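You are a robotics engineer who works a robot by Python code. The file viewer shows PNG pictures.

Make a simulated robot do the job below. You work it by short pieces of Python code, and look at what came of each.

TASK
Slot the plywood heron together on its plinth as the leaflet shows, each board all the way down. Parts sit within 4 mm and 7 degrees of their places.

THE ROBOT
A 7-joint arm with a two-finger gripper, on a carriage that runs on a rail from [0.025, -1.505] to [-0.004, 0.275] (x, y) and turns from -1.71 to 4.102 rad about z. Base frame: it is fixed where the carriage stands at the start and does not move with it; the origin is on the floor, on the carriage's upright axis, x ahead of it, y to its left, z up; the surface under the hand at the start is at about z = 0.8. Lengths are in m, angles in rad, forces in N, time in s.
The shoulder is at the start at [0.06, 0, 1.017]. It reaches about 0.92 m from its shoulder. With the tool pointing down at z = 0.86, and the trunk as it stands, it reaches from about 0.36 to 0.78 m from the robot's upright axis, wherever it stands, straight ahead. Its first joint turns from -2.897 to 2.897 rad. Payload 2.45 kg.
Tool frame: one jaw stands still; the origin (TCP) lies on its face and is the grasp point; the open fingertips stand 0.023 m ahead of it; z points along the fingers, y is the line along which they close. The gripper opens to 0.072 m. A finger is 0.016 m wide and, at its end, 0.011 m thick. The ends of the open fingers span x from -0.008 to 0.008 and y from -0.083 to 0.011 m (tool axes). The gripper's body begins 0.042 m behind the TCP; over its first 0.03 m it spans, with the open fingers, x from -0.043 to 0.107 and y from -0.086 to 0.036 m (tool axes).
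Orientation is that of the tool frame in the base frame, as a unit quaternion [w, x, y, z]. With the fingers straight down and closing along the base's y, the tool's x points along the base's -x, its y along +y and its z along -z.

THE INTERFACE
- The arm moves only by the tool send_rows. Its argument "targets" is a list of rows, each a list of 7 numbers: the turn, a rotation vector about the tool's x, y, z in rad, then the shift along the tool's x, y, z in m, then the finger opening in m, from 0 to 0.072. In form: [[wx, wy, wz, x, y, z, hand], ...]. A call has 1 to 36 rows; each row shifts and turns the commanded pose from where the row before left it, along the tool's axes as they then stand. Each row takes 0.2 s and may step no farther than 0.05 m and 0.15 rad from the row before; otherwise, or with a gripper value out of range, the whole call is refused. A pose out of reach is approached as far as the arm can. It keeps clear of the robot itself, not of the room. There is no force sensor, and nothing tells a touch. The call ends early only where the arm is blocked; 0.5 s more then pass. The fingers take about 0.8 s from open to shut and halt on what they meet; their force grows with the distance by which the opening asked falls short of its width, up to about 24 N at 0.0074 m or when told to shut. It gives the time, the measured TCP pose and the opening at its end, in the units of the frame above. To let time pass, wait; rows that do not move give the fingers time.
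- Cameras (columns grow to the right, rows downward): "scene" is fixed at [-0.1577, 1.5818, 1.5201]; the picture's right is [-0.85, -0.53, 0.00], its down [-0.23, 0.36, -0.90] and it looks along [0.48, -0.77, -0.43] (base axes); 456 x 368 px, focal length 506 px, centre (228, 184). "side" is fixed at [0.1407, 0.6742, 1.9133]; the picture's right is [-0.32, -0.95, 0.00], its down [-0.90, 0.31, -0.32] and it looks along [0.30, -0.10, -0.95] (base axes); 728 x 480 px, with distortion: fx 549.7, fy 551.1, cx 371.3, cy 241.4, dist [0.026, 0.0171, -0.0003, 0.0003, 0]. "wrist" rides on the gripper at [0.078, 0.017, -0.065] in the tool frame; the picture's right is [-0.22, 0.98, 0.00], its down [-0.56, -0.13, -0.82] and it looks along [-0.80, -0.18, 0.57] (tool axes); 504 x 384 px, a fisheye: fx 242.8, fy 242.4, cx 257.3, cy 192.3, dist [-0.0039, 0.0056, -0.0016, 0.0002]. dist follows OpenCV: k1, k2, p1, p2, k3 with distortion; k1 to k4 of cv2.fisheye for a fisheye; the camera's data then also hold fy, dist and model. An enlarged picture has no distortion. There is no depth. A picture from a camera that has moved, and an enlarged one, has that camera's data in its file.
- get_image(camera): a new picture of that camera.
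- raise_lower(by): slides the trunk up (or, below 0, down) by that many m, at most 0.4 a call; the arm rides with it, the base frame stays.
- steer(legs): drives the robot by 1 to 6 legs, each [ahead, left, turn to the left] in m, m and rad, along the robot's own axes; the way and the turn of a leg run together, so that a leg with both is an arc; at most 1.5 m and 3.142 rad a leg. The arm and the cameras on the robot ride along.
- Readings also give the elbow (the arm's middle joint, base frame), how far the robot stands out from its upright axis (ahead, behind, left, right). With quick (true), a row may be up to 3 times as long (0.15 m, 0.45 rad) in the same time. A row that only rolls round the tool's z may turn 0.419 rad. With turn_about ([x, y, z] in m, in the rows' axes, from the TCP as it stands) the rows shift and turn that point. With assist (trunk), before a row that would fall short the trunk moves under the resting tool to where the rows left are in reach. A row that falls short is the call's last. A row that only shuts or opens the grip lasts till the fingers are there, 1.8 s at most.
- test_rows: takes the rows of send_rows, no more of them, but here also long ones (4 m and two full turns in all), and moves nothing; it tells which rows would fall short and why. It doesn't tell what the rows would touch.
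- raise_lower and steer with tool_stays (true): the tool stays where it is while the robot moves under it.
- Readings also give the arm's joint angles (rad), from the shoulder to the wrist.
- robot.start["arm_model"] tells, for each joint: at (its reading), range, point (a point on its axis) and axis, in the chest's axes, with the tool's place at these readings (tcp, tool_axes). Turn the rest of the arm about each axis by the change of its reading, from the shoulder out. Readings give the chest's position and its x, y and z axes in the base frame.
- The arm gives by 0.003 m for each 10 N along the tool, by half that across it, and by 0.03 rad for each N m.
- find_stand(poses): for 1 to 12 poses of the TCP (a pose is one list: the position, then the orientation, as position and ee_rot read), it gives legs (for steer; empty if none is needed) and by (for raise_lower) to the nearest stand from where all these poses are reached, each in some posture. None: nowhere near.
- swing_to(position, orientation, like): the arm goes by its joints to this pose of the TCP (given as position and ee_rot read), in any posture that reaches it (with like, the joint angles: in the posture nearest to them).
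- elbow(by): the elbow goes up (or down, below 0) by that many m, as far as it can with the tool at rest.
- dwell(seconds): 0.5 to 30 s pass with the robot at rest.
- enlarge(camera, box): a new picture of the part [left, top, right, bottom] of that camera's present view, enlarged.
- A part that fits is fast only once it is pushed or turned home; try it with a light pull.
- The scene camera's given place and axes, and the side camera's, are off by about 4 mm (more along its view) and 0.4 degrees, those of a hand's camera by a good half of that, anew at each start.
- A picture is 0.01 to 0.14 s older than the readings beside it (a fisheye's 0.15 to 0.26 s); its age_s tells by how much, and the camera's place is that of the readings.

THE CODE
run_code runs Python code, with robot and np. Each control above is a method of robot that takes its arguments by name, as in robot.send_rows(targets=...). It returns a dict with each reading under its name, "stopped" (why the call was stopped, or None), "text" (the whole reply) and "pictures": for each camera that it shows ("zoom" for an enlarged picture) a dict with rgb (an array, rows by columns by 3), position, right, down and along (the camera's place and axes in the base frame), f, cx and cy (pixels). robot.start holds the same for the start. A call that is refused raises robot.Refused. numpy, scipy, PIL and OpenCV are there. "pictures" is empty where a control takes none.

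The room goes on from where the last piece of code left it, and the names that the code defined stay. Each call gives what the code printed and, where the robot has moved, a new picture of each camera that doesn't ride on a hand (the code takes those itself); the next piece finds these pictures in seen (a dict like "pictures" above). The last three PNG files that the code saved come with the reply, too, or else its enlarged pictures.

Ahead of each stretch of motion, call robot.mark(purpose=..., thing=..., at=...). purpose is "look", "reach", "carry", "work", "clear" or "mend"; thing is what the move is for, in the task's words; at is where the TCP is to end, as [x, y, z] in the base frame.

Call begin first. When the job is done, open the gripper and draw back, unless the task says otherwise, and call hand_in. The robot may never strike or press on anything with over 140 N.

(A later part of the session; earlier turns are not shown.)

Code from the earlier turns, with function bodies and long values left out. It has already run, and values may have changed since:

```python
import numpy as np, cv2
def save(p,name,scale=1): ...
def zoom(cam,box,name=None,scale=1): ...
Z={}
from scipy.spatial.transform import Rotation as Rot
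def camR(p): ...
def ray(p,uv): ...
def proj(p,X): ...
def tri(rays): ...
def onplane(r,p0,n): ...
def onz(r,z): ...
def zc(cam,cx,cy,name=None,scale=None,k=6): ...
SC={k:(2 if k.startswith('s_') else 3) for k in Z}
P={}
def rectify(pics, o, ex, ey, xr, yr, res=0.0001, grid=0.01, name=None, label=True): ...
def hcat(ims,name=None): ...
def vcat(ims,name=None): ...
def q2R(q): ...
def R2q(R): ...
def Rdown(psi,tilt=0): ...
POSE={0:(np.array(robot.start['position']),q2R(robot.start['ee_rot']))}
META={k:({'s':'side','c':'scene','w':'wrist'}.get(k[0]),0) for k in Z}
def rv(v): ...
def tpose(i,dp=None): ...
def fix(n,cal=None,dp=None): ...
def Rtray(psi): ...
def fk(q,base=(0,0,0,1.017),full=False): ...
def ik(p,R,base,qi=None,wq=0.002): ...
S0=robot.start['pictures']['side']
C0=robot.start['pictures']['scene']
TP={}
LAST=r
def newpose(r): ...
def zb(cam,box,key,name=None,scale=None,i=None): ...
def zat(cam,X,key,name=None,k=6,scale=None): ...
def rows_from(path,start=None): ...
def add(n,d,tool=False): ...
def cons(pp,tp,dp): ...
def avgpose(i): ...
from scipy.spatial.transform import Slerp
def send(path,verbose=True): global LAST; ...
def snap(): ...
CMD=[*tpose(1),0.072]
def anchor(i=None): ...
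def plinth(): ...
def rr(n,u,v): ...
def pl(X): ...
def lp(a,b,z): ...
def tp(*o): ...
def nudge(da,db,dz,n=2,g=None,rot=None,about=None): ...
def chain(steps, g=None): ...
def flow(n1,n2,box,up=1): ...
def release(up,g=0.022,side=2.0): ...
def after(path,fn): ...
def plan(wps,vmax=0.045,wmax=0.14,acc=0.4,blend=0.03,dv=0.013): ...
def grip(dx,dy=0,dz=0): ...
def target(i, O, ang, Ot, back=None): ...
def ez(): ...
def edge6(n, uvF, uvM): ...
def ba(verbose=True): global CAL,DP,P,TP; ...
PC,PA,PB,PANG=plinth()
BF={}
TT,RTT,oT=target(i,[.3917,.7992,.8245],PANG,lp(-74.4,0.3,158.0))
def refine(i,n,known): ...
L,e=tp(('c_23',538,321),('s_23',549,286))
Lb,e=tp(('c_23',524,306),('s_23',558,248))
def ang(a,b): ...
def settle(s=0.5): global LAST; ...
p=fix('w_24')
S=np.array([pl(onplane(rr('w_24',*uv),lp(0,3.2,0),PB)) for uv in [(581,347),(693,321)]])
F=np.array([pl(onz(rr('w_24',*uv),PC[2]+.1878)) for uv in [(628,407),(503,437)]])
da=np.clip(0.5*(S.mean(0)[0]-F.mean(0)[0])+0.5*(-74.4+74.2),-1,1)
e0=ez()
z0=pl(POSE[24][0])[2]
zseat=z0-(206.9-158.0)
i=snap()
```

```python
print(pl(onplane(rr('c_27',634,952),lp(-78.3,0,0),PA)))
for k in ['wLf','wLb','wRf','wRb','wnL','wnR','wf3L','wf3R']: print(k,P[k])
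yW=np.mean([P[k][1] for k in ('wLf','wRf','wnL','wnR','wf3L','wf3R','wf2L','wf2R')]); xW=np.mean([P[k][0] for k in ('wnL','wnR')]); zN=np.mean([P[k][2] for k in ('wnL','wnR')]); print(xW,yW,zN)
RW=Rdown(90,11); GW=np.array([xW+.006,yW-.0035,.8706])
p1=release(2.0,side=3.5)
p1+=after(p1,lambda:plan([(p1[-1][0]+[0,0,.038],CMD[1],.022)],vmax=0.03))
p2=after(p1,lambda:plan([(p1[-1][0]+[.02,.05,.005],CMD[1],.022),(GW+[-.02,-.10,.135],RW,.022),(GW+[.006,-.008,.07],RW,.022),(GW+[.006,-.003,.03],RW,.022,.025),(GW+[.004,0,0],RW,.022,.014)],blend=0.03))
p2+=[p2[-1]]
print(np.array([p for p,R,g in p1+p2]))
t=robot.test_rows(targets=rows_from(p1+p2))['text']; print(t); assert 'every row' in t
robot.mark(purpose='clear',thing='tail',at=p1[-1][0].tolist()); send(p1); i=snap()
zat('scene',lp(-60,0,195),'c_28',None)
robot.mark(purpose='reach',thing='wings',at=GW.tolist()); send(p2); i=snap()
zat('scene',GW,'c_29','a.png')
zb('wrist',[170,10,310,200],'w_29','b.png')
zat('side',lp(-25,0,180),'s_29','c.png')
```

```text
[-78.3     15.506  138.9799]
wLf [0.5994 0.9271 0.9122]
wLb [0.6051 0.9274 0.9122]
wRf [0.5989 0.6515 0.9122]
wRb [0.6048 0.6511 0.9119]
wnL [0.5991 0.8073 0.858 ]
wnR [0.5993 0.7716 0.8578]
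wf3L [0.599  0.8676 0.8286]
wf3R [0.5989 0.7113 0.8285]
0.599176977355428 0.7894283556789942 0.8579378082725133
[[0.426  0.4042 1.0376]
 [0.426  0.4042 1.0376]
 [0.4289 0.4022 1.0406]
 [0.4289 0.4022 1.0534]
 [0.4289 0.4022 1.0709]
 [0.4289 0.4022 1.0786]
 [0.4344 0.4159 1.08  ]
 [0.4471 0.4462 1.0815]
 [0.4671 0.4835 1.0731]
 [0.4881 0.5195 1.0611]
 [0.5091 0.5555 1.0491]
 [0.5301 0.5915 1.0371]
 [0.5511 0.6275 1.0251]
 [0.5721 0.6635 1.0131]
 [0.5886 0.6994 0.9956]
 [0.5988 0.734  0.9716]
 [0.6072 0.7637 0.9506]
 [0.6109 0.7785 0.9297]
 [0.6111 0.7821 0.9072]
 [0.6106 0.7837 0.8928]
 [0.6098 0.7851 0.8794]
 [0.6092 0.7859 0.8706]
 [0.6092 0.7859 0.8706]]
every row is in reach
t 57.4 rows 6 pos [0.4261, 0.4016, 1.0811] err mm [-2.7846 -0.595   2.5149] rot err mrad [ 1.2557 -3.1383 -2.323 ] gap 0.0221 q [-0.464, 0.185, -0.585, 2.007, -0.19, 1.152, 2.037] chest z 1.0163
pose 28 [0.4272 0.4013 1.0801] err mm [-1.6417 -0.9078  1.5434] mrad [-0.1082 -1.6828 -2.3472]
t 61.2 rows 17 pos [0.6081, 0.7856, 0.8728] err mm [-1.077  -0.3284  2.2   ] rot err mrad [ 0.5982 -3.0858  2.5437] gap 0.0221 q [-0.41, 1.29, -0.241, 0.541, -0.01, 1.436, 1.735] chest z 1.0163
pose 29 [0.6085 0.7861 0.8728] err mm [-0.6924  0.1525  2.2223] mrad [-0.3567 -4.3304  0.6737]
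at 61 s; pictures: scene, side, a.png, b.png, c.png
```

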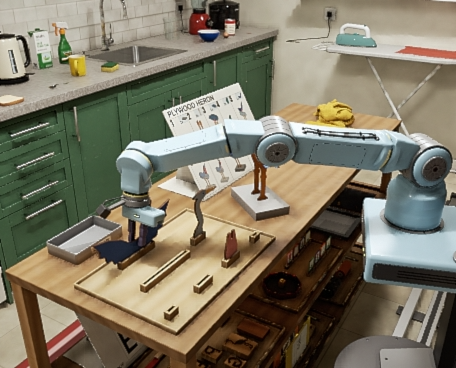

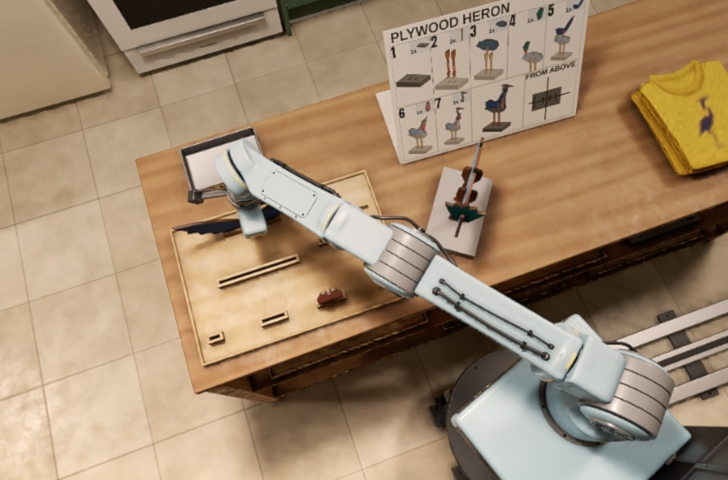

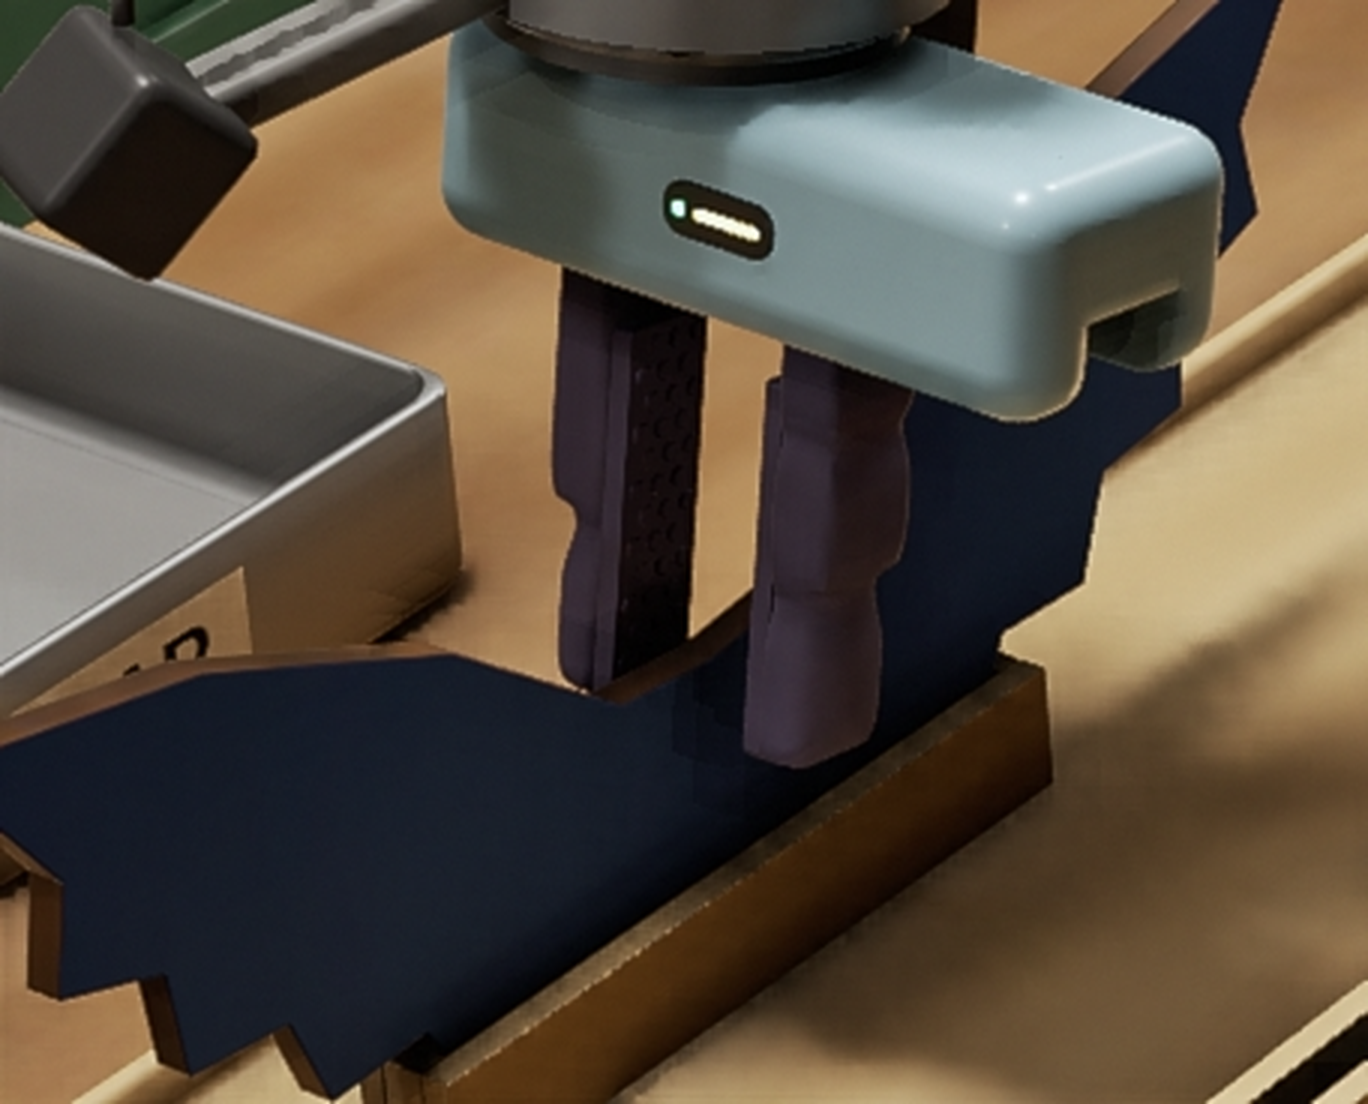

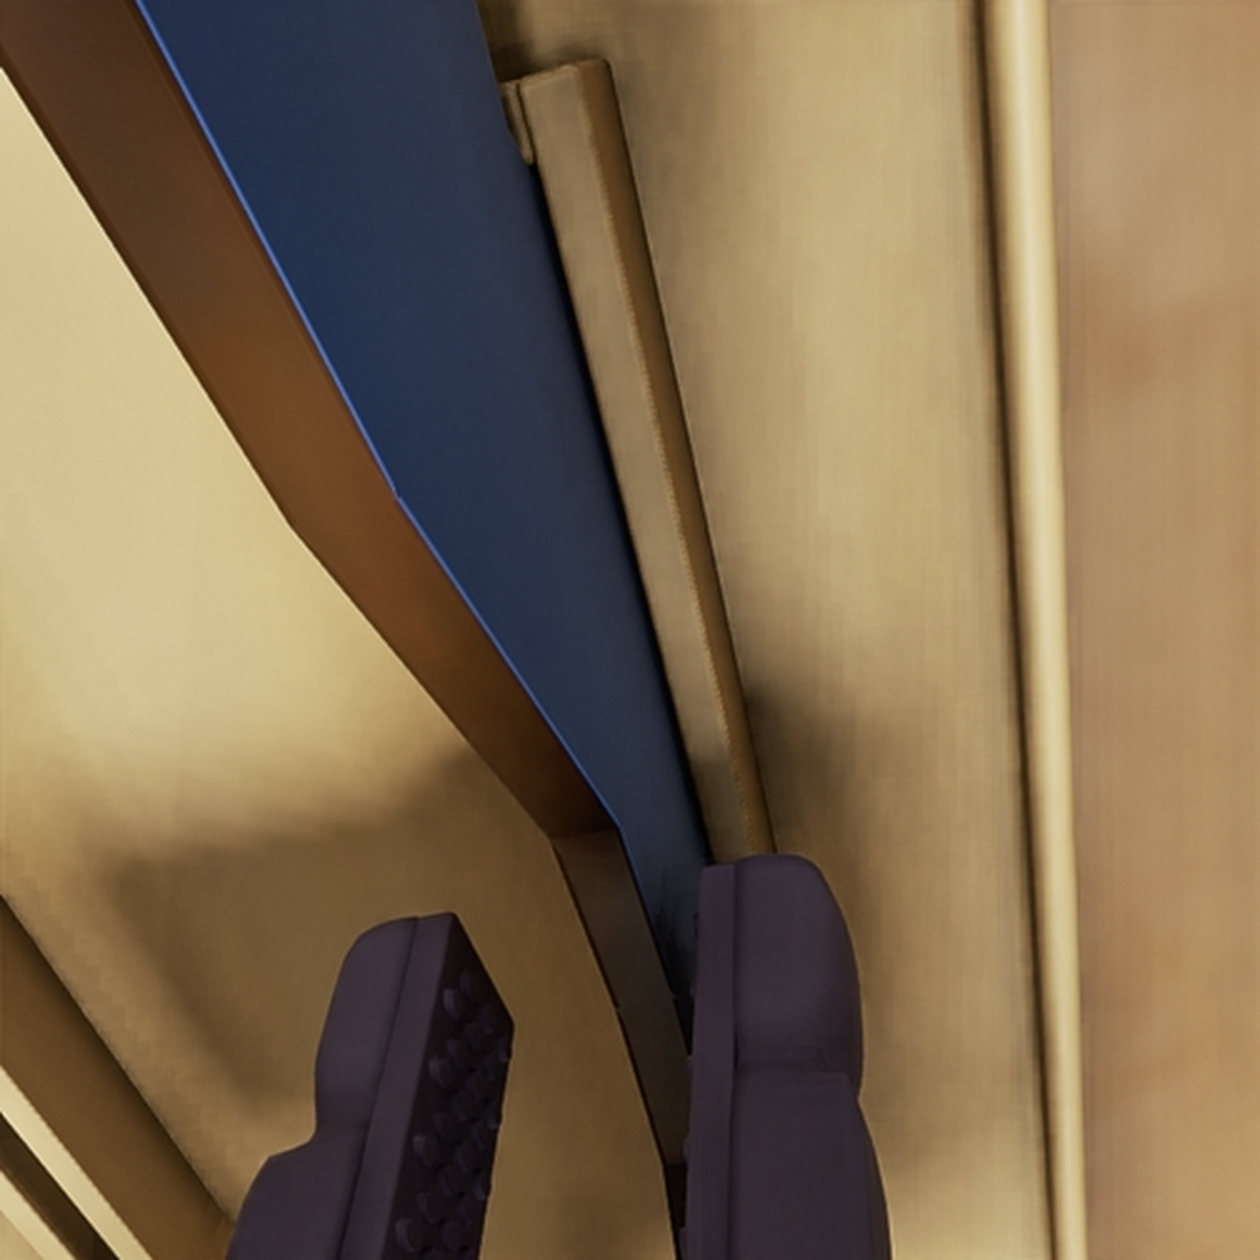

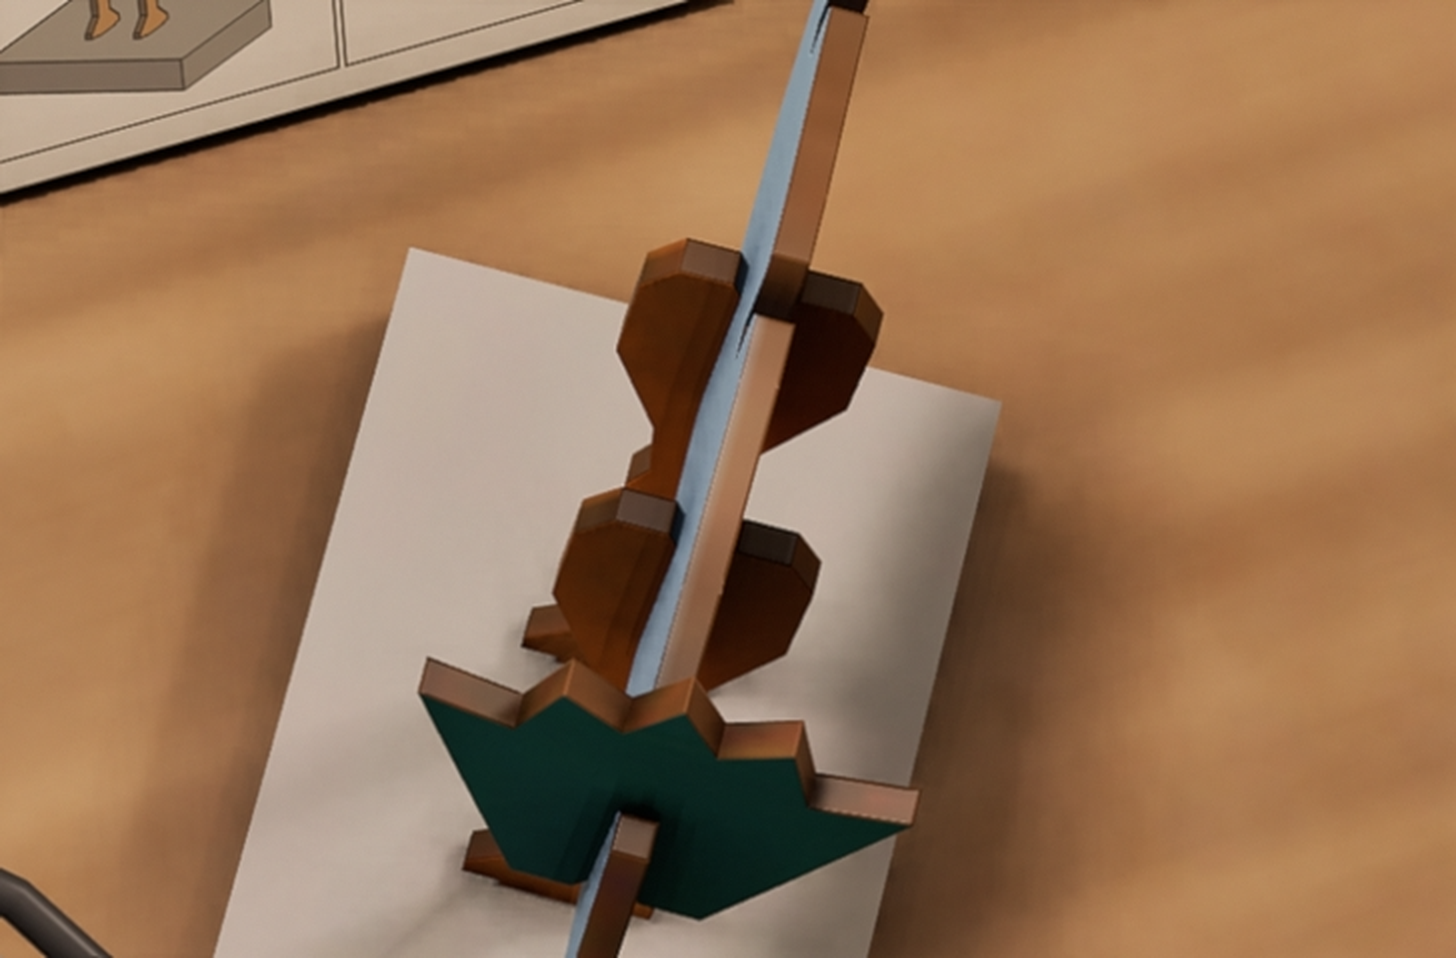

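```python
t,R=tpose(29); print(t)
print('led',proj(fix('c_29'),t+R@TP['led'])*3,(679,208))
X,e=tp(('w_29',554,846),('c_29',612,702)); print('notch front',X,P['wnL'],e)
print('tool coords of notch',R.T@(P['wnL']-t)*1000, edge6('w_29',(620,826),(554,846)))
print(onplane(rr('w_29',620,826),[0,P['wnL'][1],0],np.array([0,1.,0])),onz(rr('w_29',620,826),P['wnL'][2]),onz(rr('w_29',554,846),P['wnL'][2]))
print('moving tip corner',onplane(rr('c_29',744,752),[t[0]-.0228,0,0],np.array([1.,0,0])), t+R@np.array([.008,-.0228,.023]))
save(Z['c_28'],'a.png',3)
LF=tri([ray(fix('_f'),(1,1))]*2) if False else None
Z['_s']=S0;META['_s']=('side',0);SC['_s']=1;Z['_c']=C0;META['_c']=('scene',0);SC['_c']=1
for a,b in [((383,30),(161,111)),((403,163),(205,194)),((577,116),(271,157))]: print('leaflet',tp(('_s',*a),('_c',*b)))
```

```text
[0.6085 0.7861 0.8728]
led [[680.8085 205.1893]] (679, 208)
notch front [0.6002 0.8075 0.8598] [0.5991 0.8073 0.858 ] 1.1916396288726767
tool coords of notch [18.0528 -9.4509 18.5167] [15.9111 -4.0491 19.7116]
[0.6055 0.8073 0.8606] [0.6049 0.8062 0.858 ] [0.599  0.8055 0.858 ]
moving tip corner [0.5857 0.7995 0.8515] [0.5858 0.7983 0.8517]
leaflet (array([0.7924, 0.4325, 1.0634]), np.float64(1.8482705500070746))
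leaflet (array([0.6298, 0.4394, 0.8282]), np.float64(3.0157645229497967))
leaflet (array([0.62  , 0.0195, 0.8071]), np.float64(2.9931497521632644))
at 61 s; pictures: a.png
```

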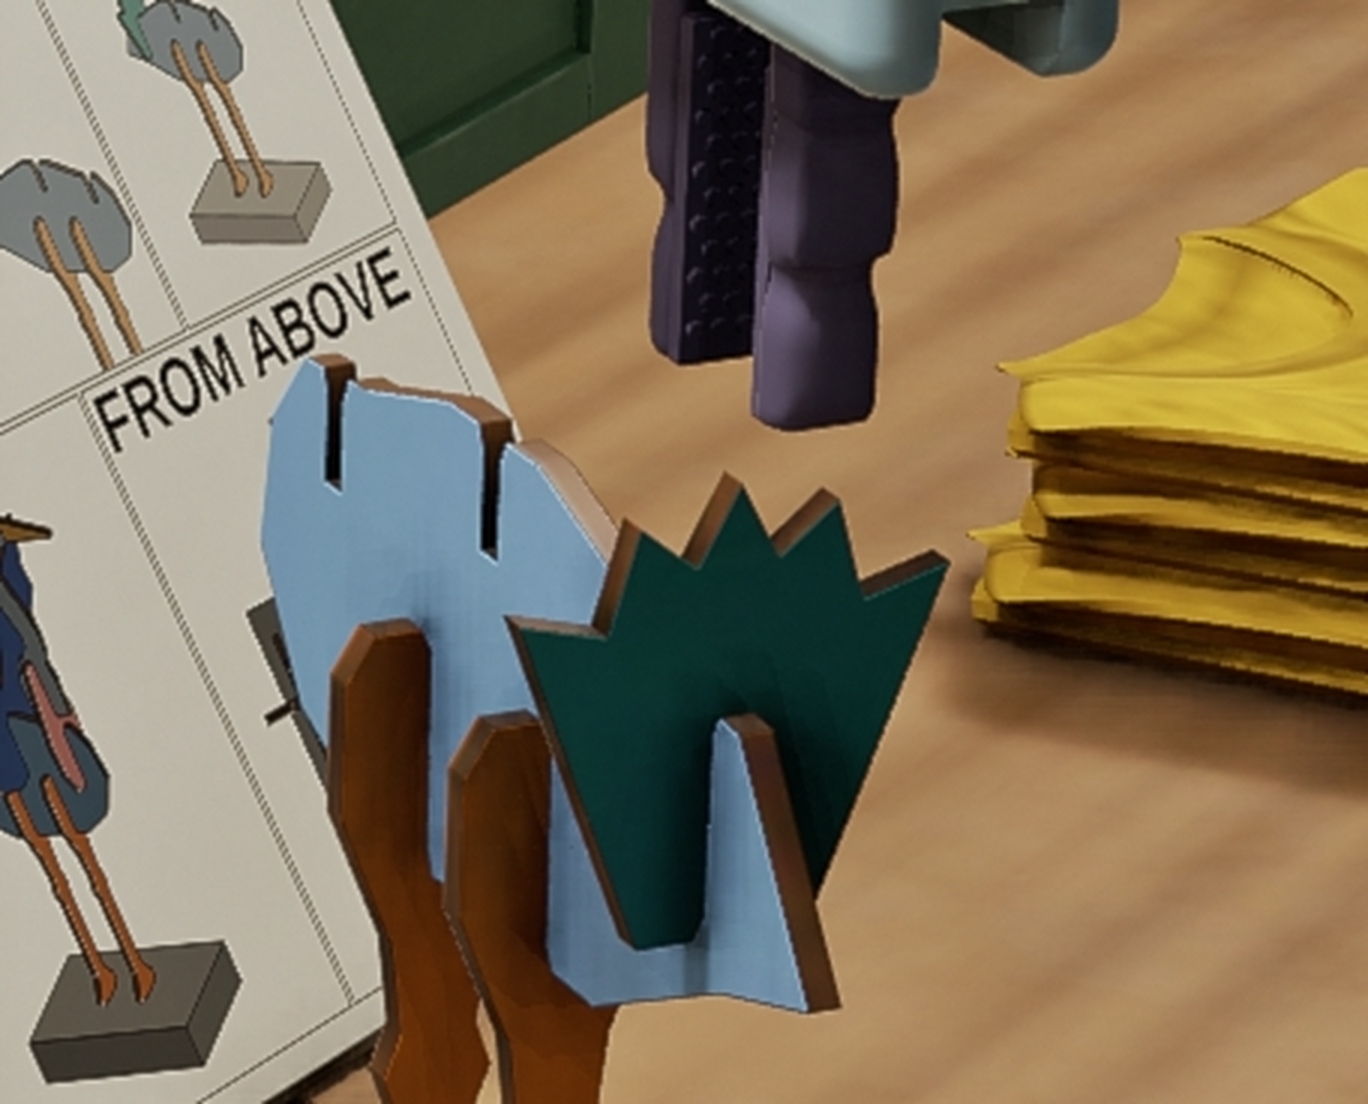

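```python
robot.mark(purpose='reach',thing='wings',at=GW.tolist())
r=send(grip(-3.4,-0.6,-4.0)); i=snap()
assert 0.004<r['finger_gap']<0.008
zat('scene',GW,'c_30',None)
TW,RTW,oW=target(i,[xW+.003,yW,.8240],PANG,lp(0.2,0.1,175.1)); print(TW,oW,pl(TW))
Rm=Slerp([0,1],Rot.from_matrix([CMD[1],RTW]))
path=plan([(CMD[0]+[0,0,.045],CMD[1],0.,.018),(CMD[0]+[-.01,-.05,.15],CMD[1],0.),([.565,.63,1.11],Rm(0.15).as_matrix(),0.),(TW+[.015,.06,.085],RTW,0.),(TW+[0,0.005,.08],RTW,0.,.03),(TW+[0,0,.049],RTW,0.,.014)],blend=0.022,vmax=0.04)
path+=[path[-1]]
print(np.array([p for p,R,g in path]))
t=robot.test_rows(targets=rows_from(path))['text']; print(t); assert 'every row' in t
robot.mark(purpose='carry',thing='wings',at=TW.tolist())
r=send(path); i=snap()
zat('scene',lp(0,0,215),'c_31','a.png')
zat('wrist',lp(0,0,200),'w_31','b.png',k=5)
zat('side',lp(0,70,250),'s_31',None,k=6)
zat('side',lp(0,-90,250),'s_31b',None,k=6)
zat('scene',lp(0,100,260),'c_31b',None)
zat('scene',lp(0,-100,260),'c_31c',None)
zat('side',lp(0,0,230),'s_31w','c.png',k=3)
```

```text
t 62.3 rows 2 pos [0.6049, 0.786, 0.8698] err mm [-0.877   0.6716  3.2   ] rot err mrad [-0.8093 -4.4934  2.4083] gap 0.0059 q [-0.419, 1.267, -0.234, 0.606, 0.005, 1.386, 1.742] chest z 1.0163
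pose 30 [0.6049 0.7855 0.8694] err mm [-0.8417  0.1335  2.7982] mrad [-1.234  -4.2338  0.506 ]
[0.4851 0.3583 1.0477] [-0.0047 -0.003   0.0453] [  3.2     -3.8679 220.4862]
[[0.6058 0.7853 0.8806]
 [0.6057 0.7849 0.8983]
 [0.605  0.7816 0.9165]
 [0.6025 0.7689 0.946 ]
 [0.5991 0.7521 0.9814]
 [0.595  0.7333 1.0157]
 [0.5872 0.7059 1.0427]
 [0.5788 0.6771 1.0683]
 [0.5703 0.6483 1.0938]
 [0.5604 0.615  1.1113]
 [0.5489 0.5776 1.1156]
 [0.5375 0.5401 1.1196]
 [0.526  0.5027 1.1236]
 [0.5145 0.4652 1.1276]
 [0.5034 0.4289 1.1313]
 [0.4951 0.3998 1.131 ]
 [0.4882 0.3744 1.1284]
 [0.4854 0.3629 1.119 ]
 [0.4851 0.3598 1.1057]
 [0.4851 0.3583 1.0967]
 [0.4851 0.3583 1.0967]]
every row is in reach
t 66.7 rows 21 pos [0.484, 0.358, 1.0979] err mm [-1.1281 -0.3436  1.2378] rot err mrad [ 2.5531 -4.126  -0.5989] gap 0.0059 q [-0.236, 0.222, -0.557, 1.915, 0.035, 1.107, 1.74] chest z 1.0163
pose 31 [0.4846 0.3581 1.0977] err mm [-0.5408 -0.1956  1.0255] mrad [ 1.6922 -1.9401 -0.5042]
at 67 s; pictures: scene, side, a.png, b.png, c.png
```

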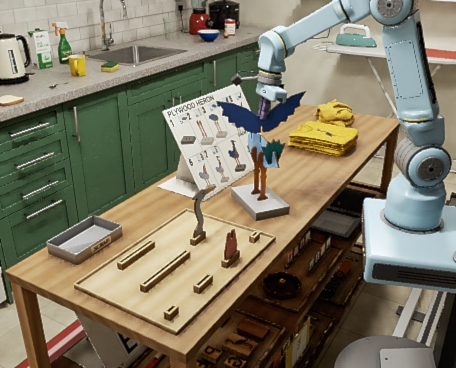

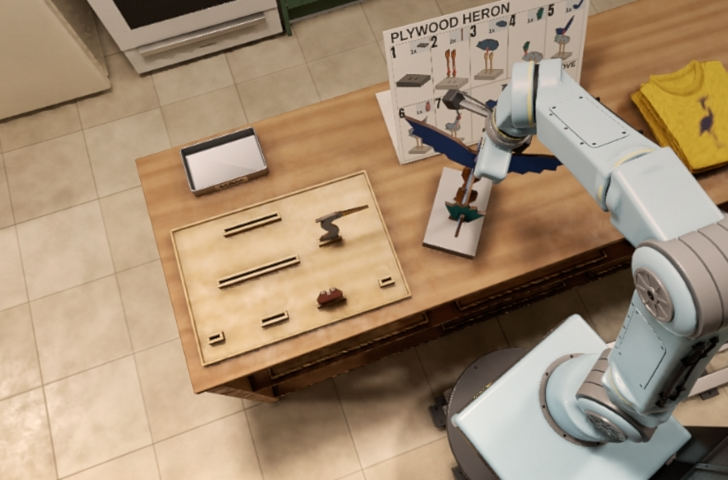

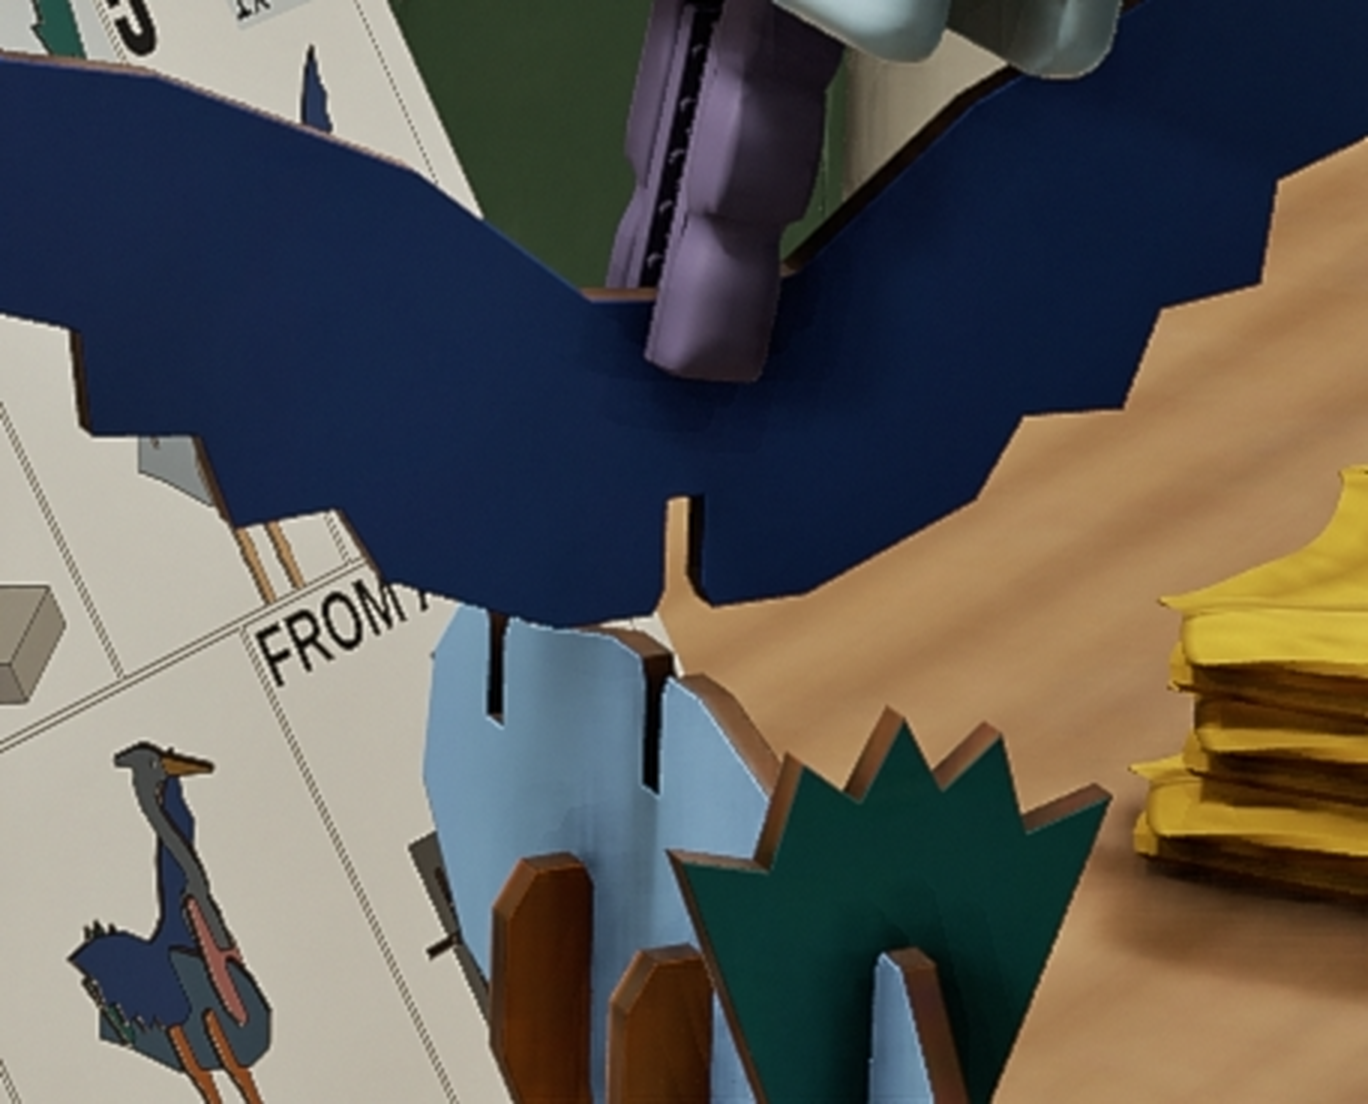

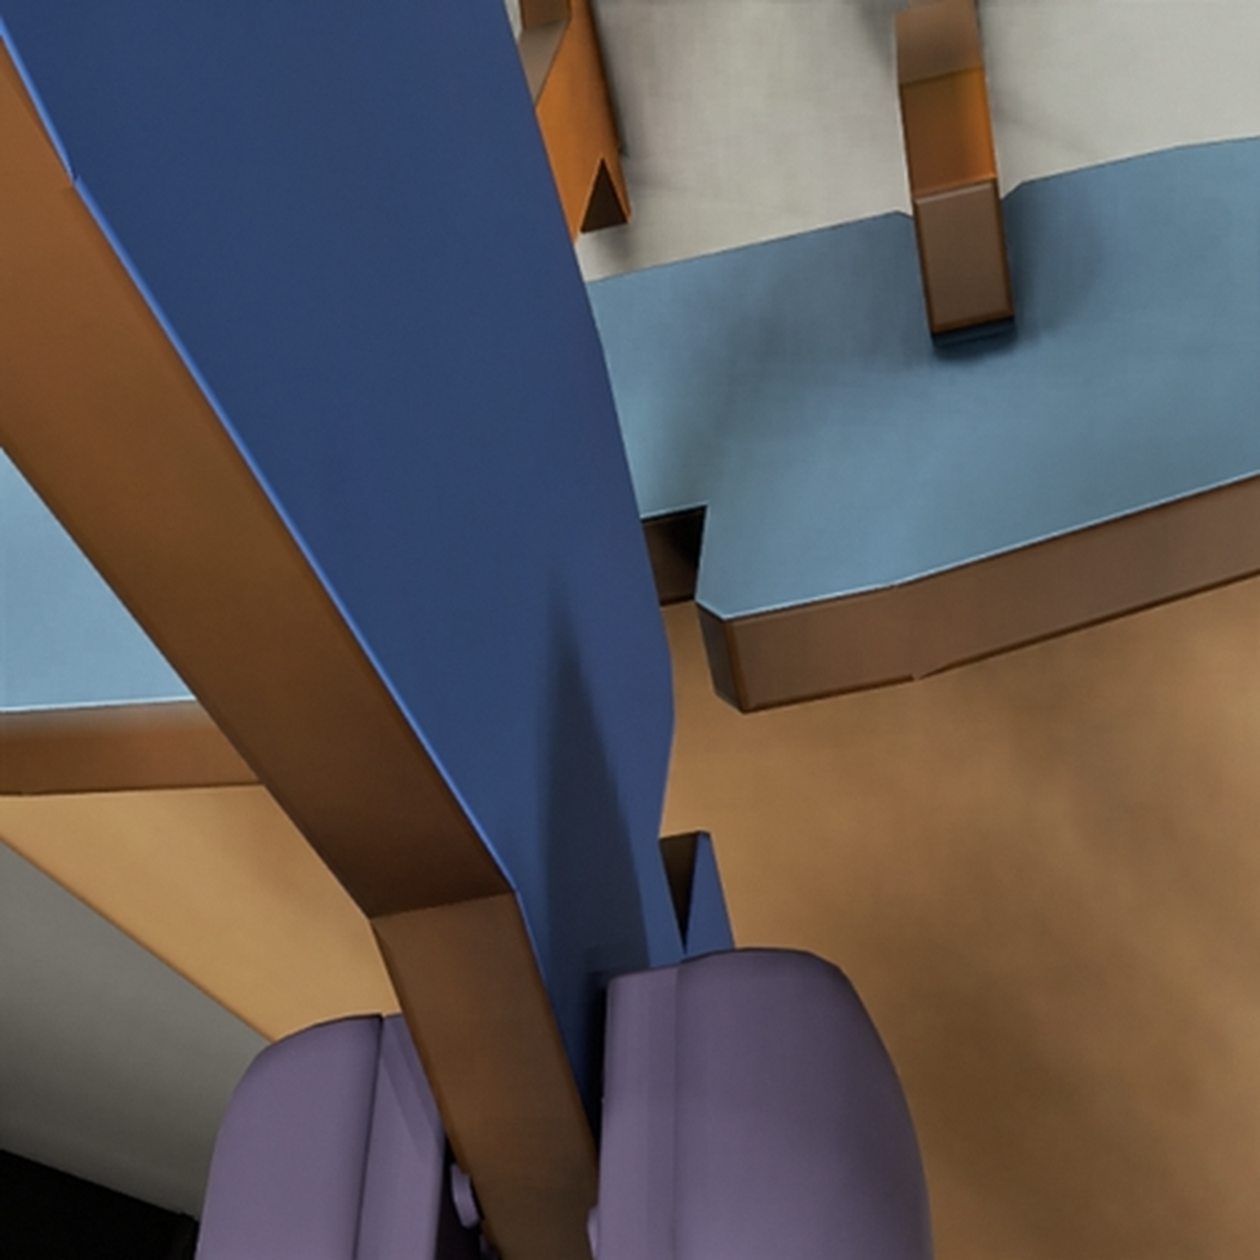

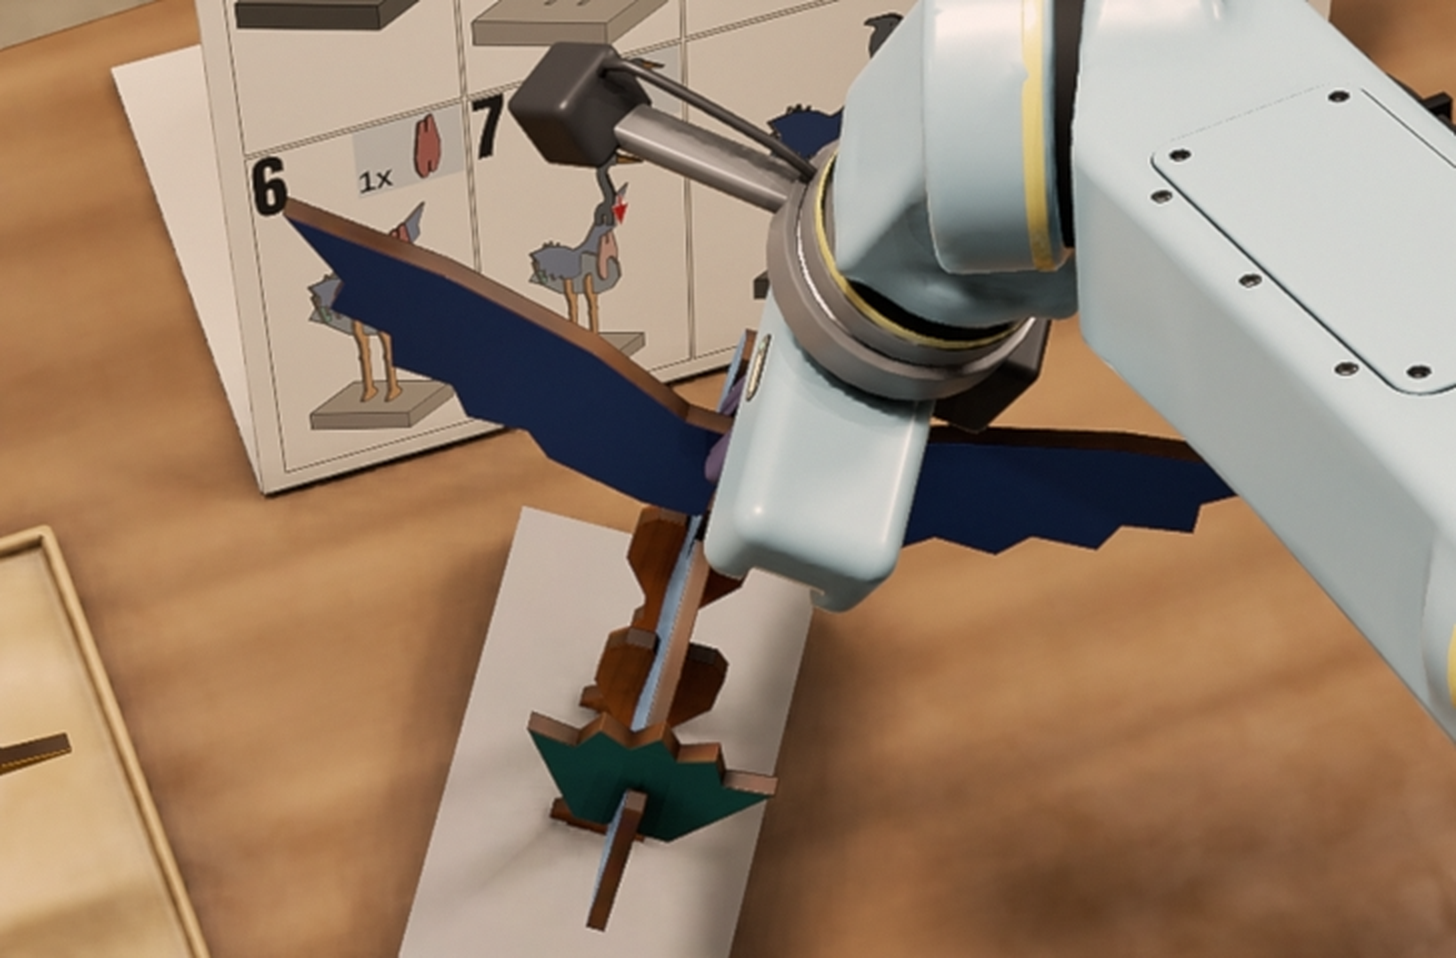

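```python
t,R=tpose(31); print('tcp',pl(t),'y axis b,z',R[:,1]@PB,R[2,1])
F=[]
for a,b in [((92,435),(394,364)),((237,528),(468,416)),((1262,283),(1097,549)),((1125,408),(996,555))]:
    X,e=tp(('c_31',*a),('s_31w',*b)); print(pl(X),round(e,2)); F.append(X)
F=np.array(F); c=F.mean(0); print('centre',pl(c))
for uv in [(668,500),(704,495),(655,614),(712,608),(591,302),(792,277),(92,435),(1262,283),(237,528),(1125,408)]: print(uv,pl(onplane(rr('c_31',*uv),c,PA)))
print('body slot scene',[pl(onplane(rr('c_31',*uv),lp(0,3.1,0),PB)) for uv in [(642,784),(659,795),(641,656),(674,679)]])
print('body slot wrist',[pl(onplane(rr('w_31',*uv),lp(0,3.1,0),PB)) for uv in [(707,505),(697,600),(724,618)]])
print('F1,F2 wrist',pl(onz(rr('w_31',915,196),PC[2]+.1557)),pl(onz(rr('w_31',932,334),PC[2]+.1557)))
print('wing wrist',pl(onz(rr('w_31',708,831),PC[2]+.2050)),edge6('w_31',(516,891),(370,919)))
```

```text
tcp [  2.8708  -4.3395 270.5117] y axis b,z -0.000504944282297707 0.0006092957613578063
[ -1.9772 101.678  248.1035] 0.34
[ -2.6778  77.65   230.1936] 0.16
[  -3.504  -102.0325  248.2669] 0.14
[ -3.5932 -78.0511 230.255 ] 0.07
centre [ -2.938   -0.1889 239.2048]
(668, 500) [ -2.938    3.3287 225.139 ]
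(704, 495) [ -2.938   -3.0233 225.138 ]
(655, 614) [ -2.938    4.9888 206.3064]
(712, 608) [ -2.938   -5.138  205.9339]
(591, 302) [ -2.938   17.8785 259.5095]
(792, 277) [ -2.938  -17.2384 259.3212]
(92, 435) [ -2.938  102.434  248.6103]
(1262, 283) [  -2.938  -102.5332  248.012 ]
(237, 528) [ -2.938   77.9331 230.3648]
(1125, 408) [ -2.938  -78.5121 229.9794]
body slot scene [array([  3.514,   3.1  , 174.964]), array([ -2.6605,   3.1   , 175.2391]), array([  5.2944,   3.1   , 196.2146]), array([ -6.6205,   3.1   , 196.3259])]
body slot wrist [array([  3.828 ,   3.1   , 176.8167]), array([  3.9345,   3.1   , 193.5256]), array([  5.7885,   3.1   , 197.3666])]
F1,F2 wrist [ 19.7566  13.3209 155.7   ] [ 19.6046   4.5357 155.7   ]
wing wrist [  3.0727  -6.428  205.    ] [18.4636 -0.1261 15.3975]
at 67 s; pictures: none, as the robot has not moved
```

```python
e0=ez(); z0=pl(POSE[31][0])[2]; zseat=z0-50.0; ab0=pl(POSE[31][0])[:2]+[0.3,0]
robot.mark(purpose='work',thing='wings',at=TW.tolist())
r=send(chain([(.3,0,-4),(.3,0,-8),(.3,0,-11.5),(.3,0,-15),(.3,0,-18)])); i=snap(); print(pl(POSE[i][0]),zseat)
zat('scene',lp(0,0,215),'c_32','a.png')
if ez()-e0<1.2:
    now=pl(POSE[i][0]); rem=now[2]-zseat; d=np.clip(0.6*(ab0-now[:2]),-1,1); print(d)
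    r=send(chain([(d[0]*.5,d[1]*.5,-rem*.2),(*d,-rem*.45),(*d,-rem*.7),(*d,-rem*.9),(*d,-rem-2),(*d,-rem-2)])); i=snap(); print(pl(POSE[i][0]))
    zat('scene',lp(0,0,215),'c_33','b.png')
    zat('wrist',lp(0,0,190),'w_33','c.png',k=5)
```

```text
t 68.1 rows 5 pos [0.484, 0.3586, 1.0801] err mm [-1.3732  0.4293  1.4378] rot err mrad [ 3.4949 -1.6137  0.5742] gap 0.0059 q [-0.223, 0.243, -0.552, 1.946, 0.079, 1.052, 1.724] chest z 1.0163
pose 32 [0.4843 0.3575 1.0802] err mm [-1.0892 -0.7196  1.5668] mrad [ 2.785  -1.7259 -0.1796]
[  3.0247  -5.0838 253.053 ] 220.5116638421281
[0.0876 0.4466]
t 69.4 rows 6 pos [0.4856, 0.3594, 1.048] err mm [-0.1022  0.9149  3.8792] rot err mrad [ 4.4113 -3.382   0.4864] gap 0.0059 q [-0.204, 0.288, -0.534, 2.0, 0.164, 0.951, 1.696] chest z 1.0164
pose 33 [0.4861 0.3588 1.0481] err mm [0.4473 0.298  4.0257] mrad [ 3.0059 -3.3246 -0.0134]
[  3.7814  -2.92   220.9705]
at 69 s; pictures: scene, side, a.png, b.png, c.png
```

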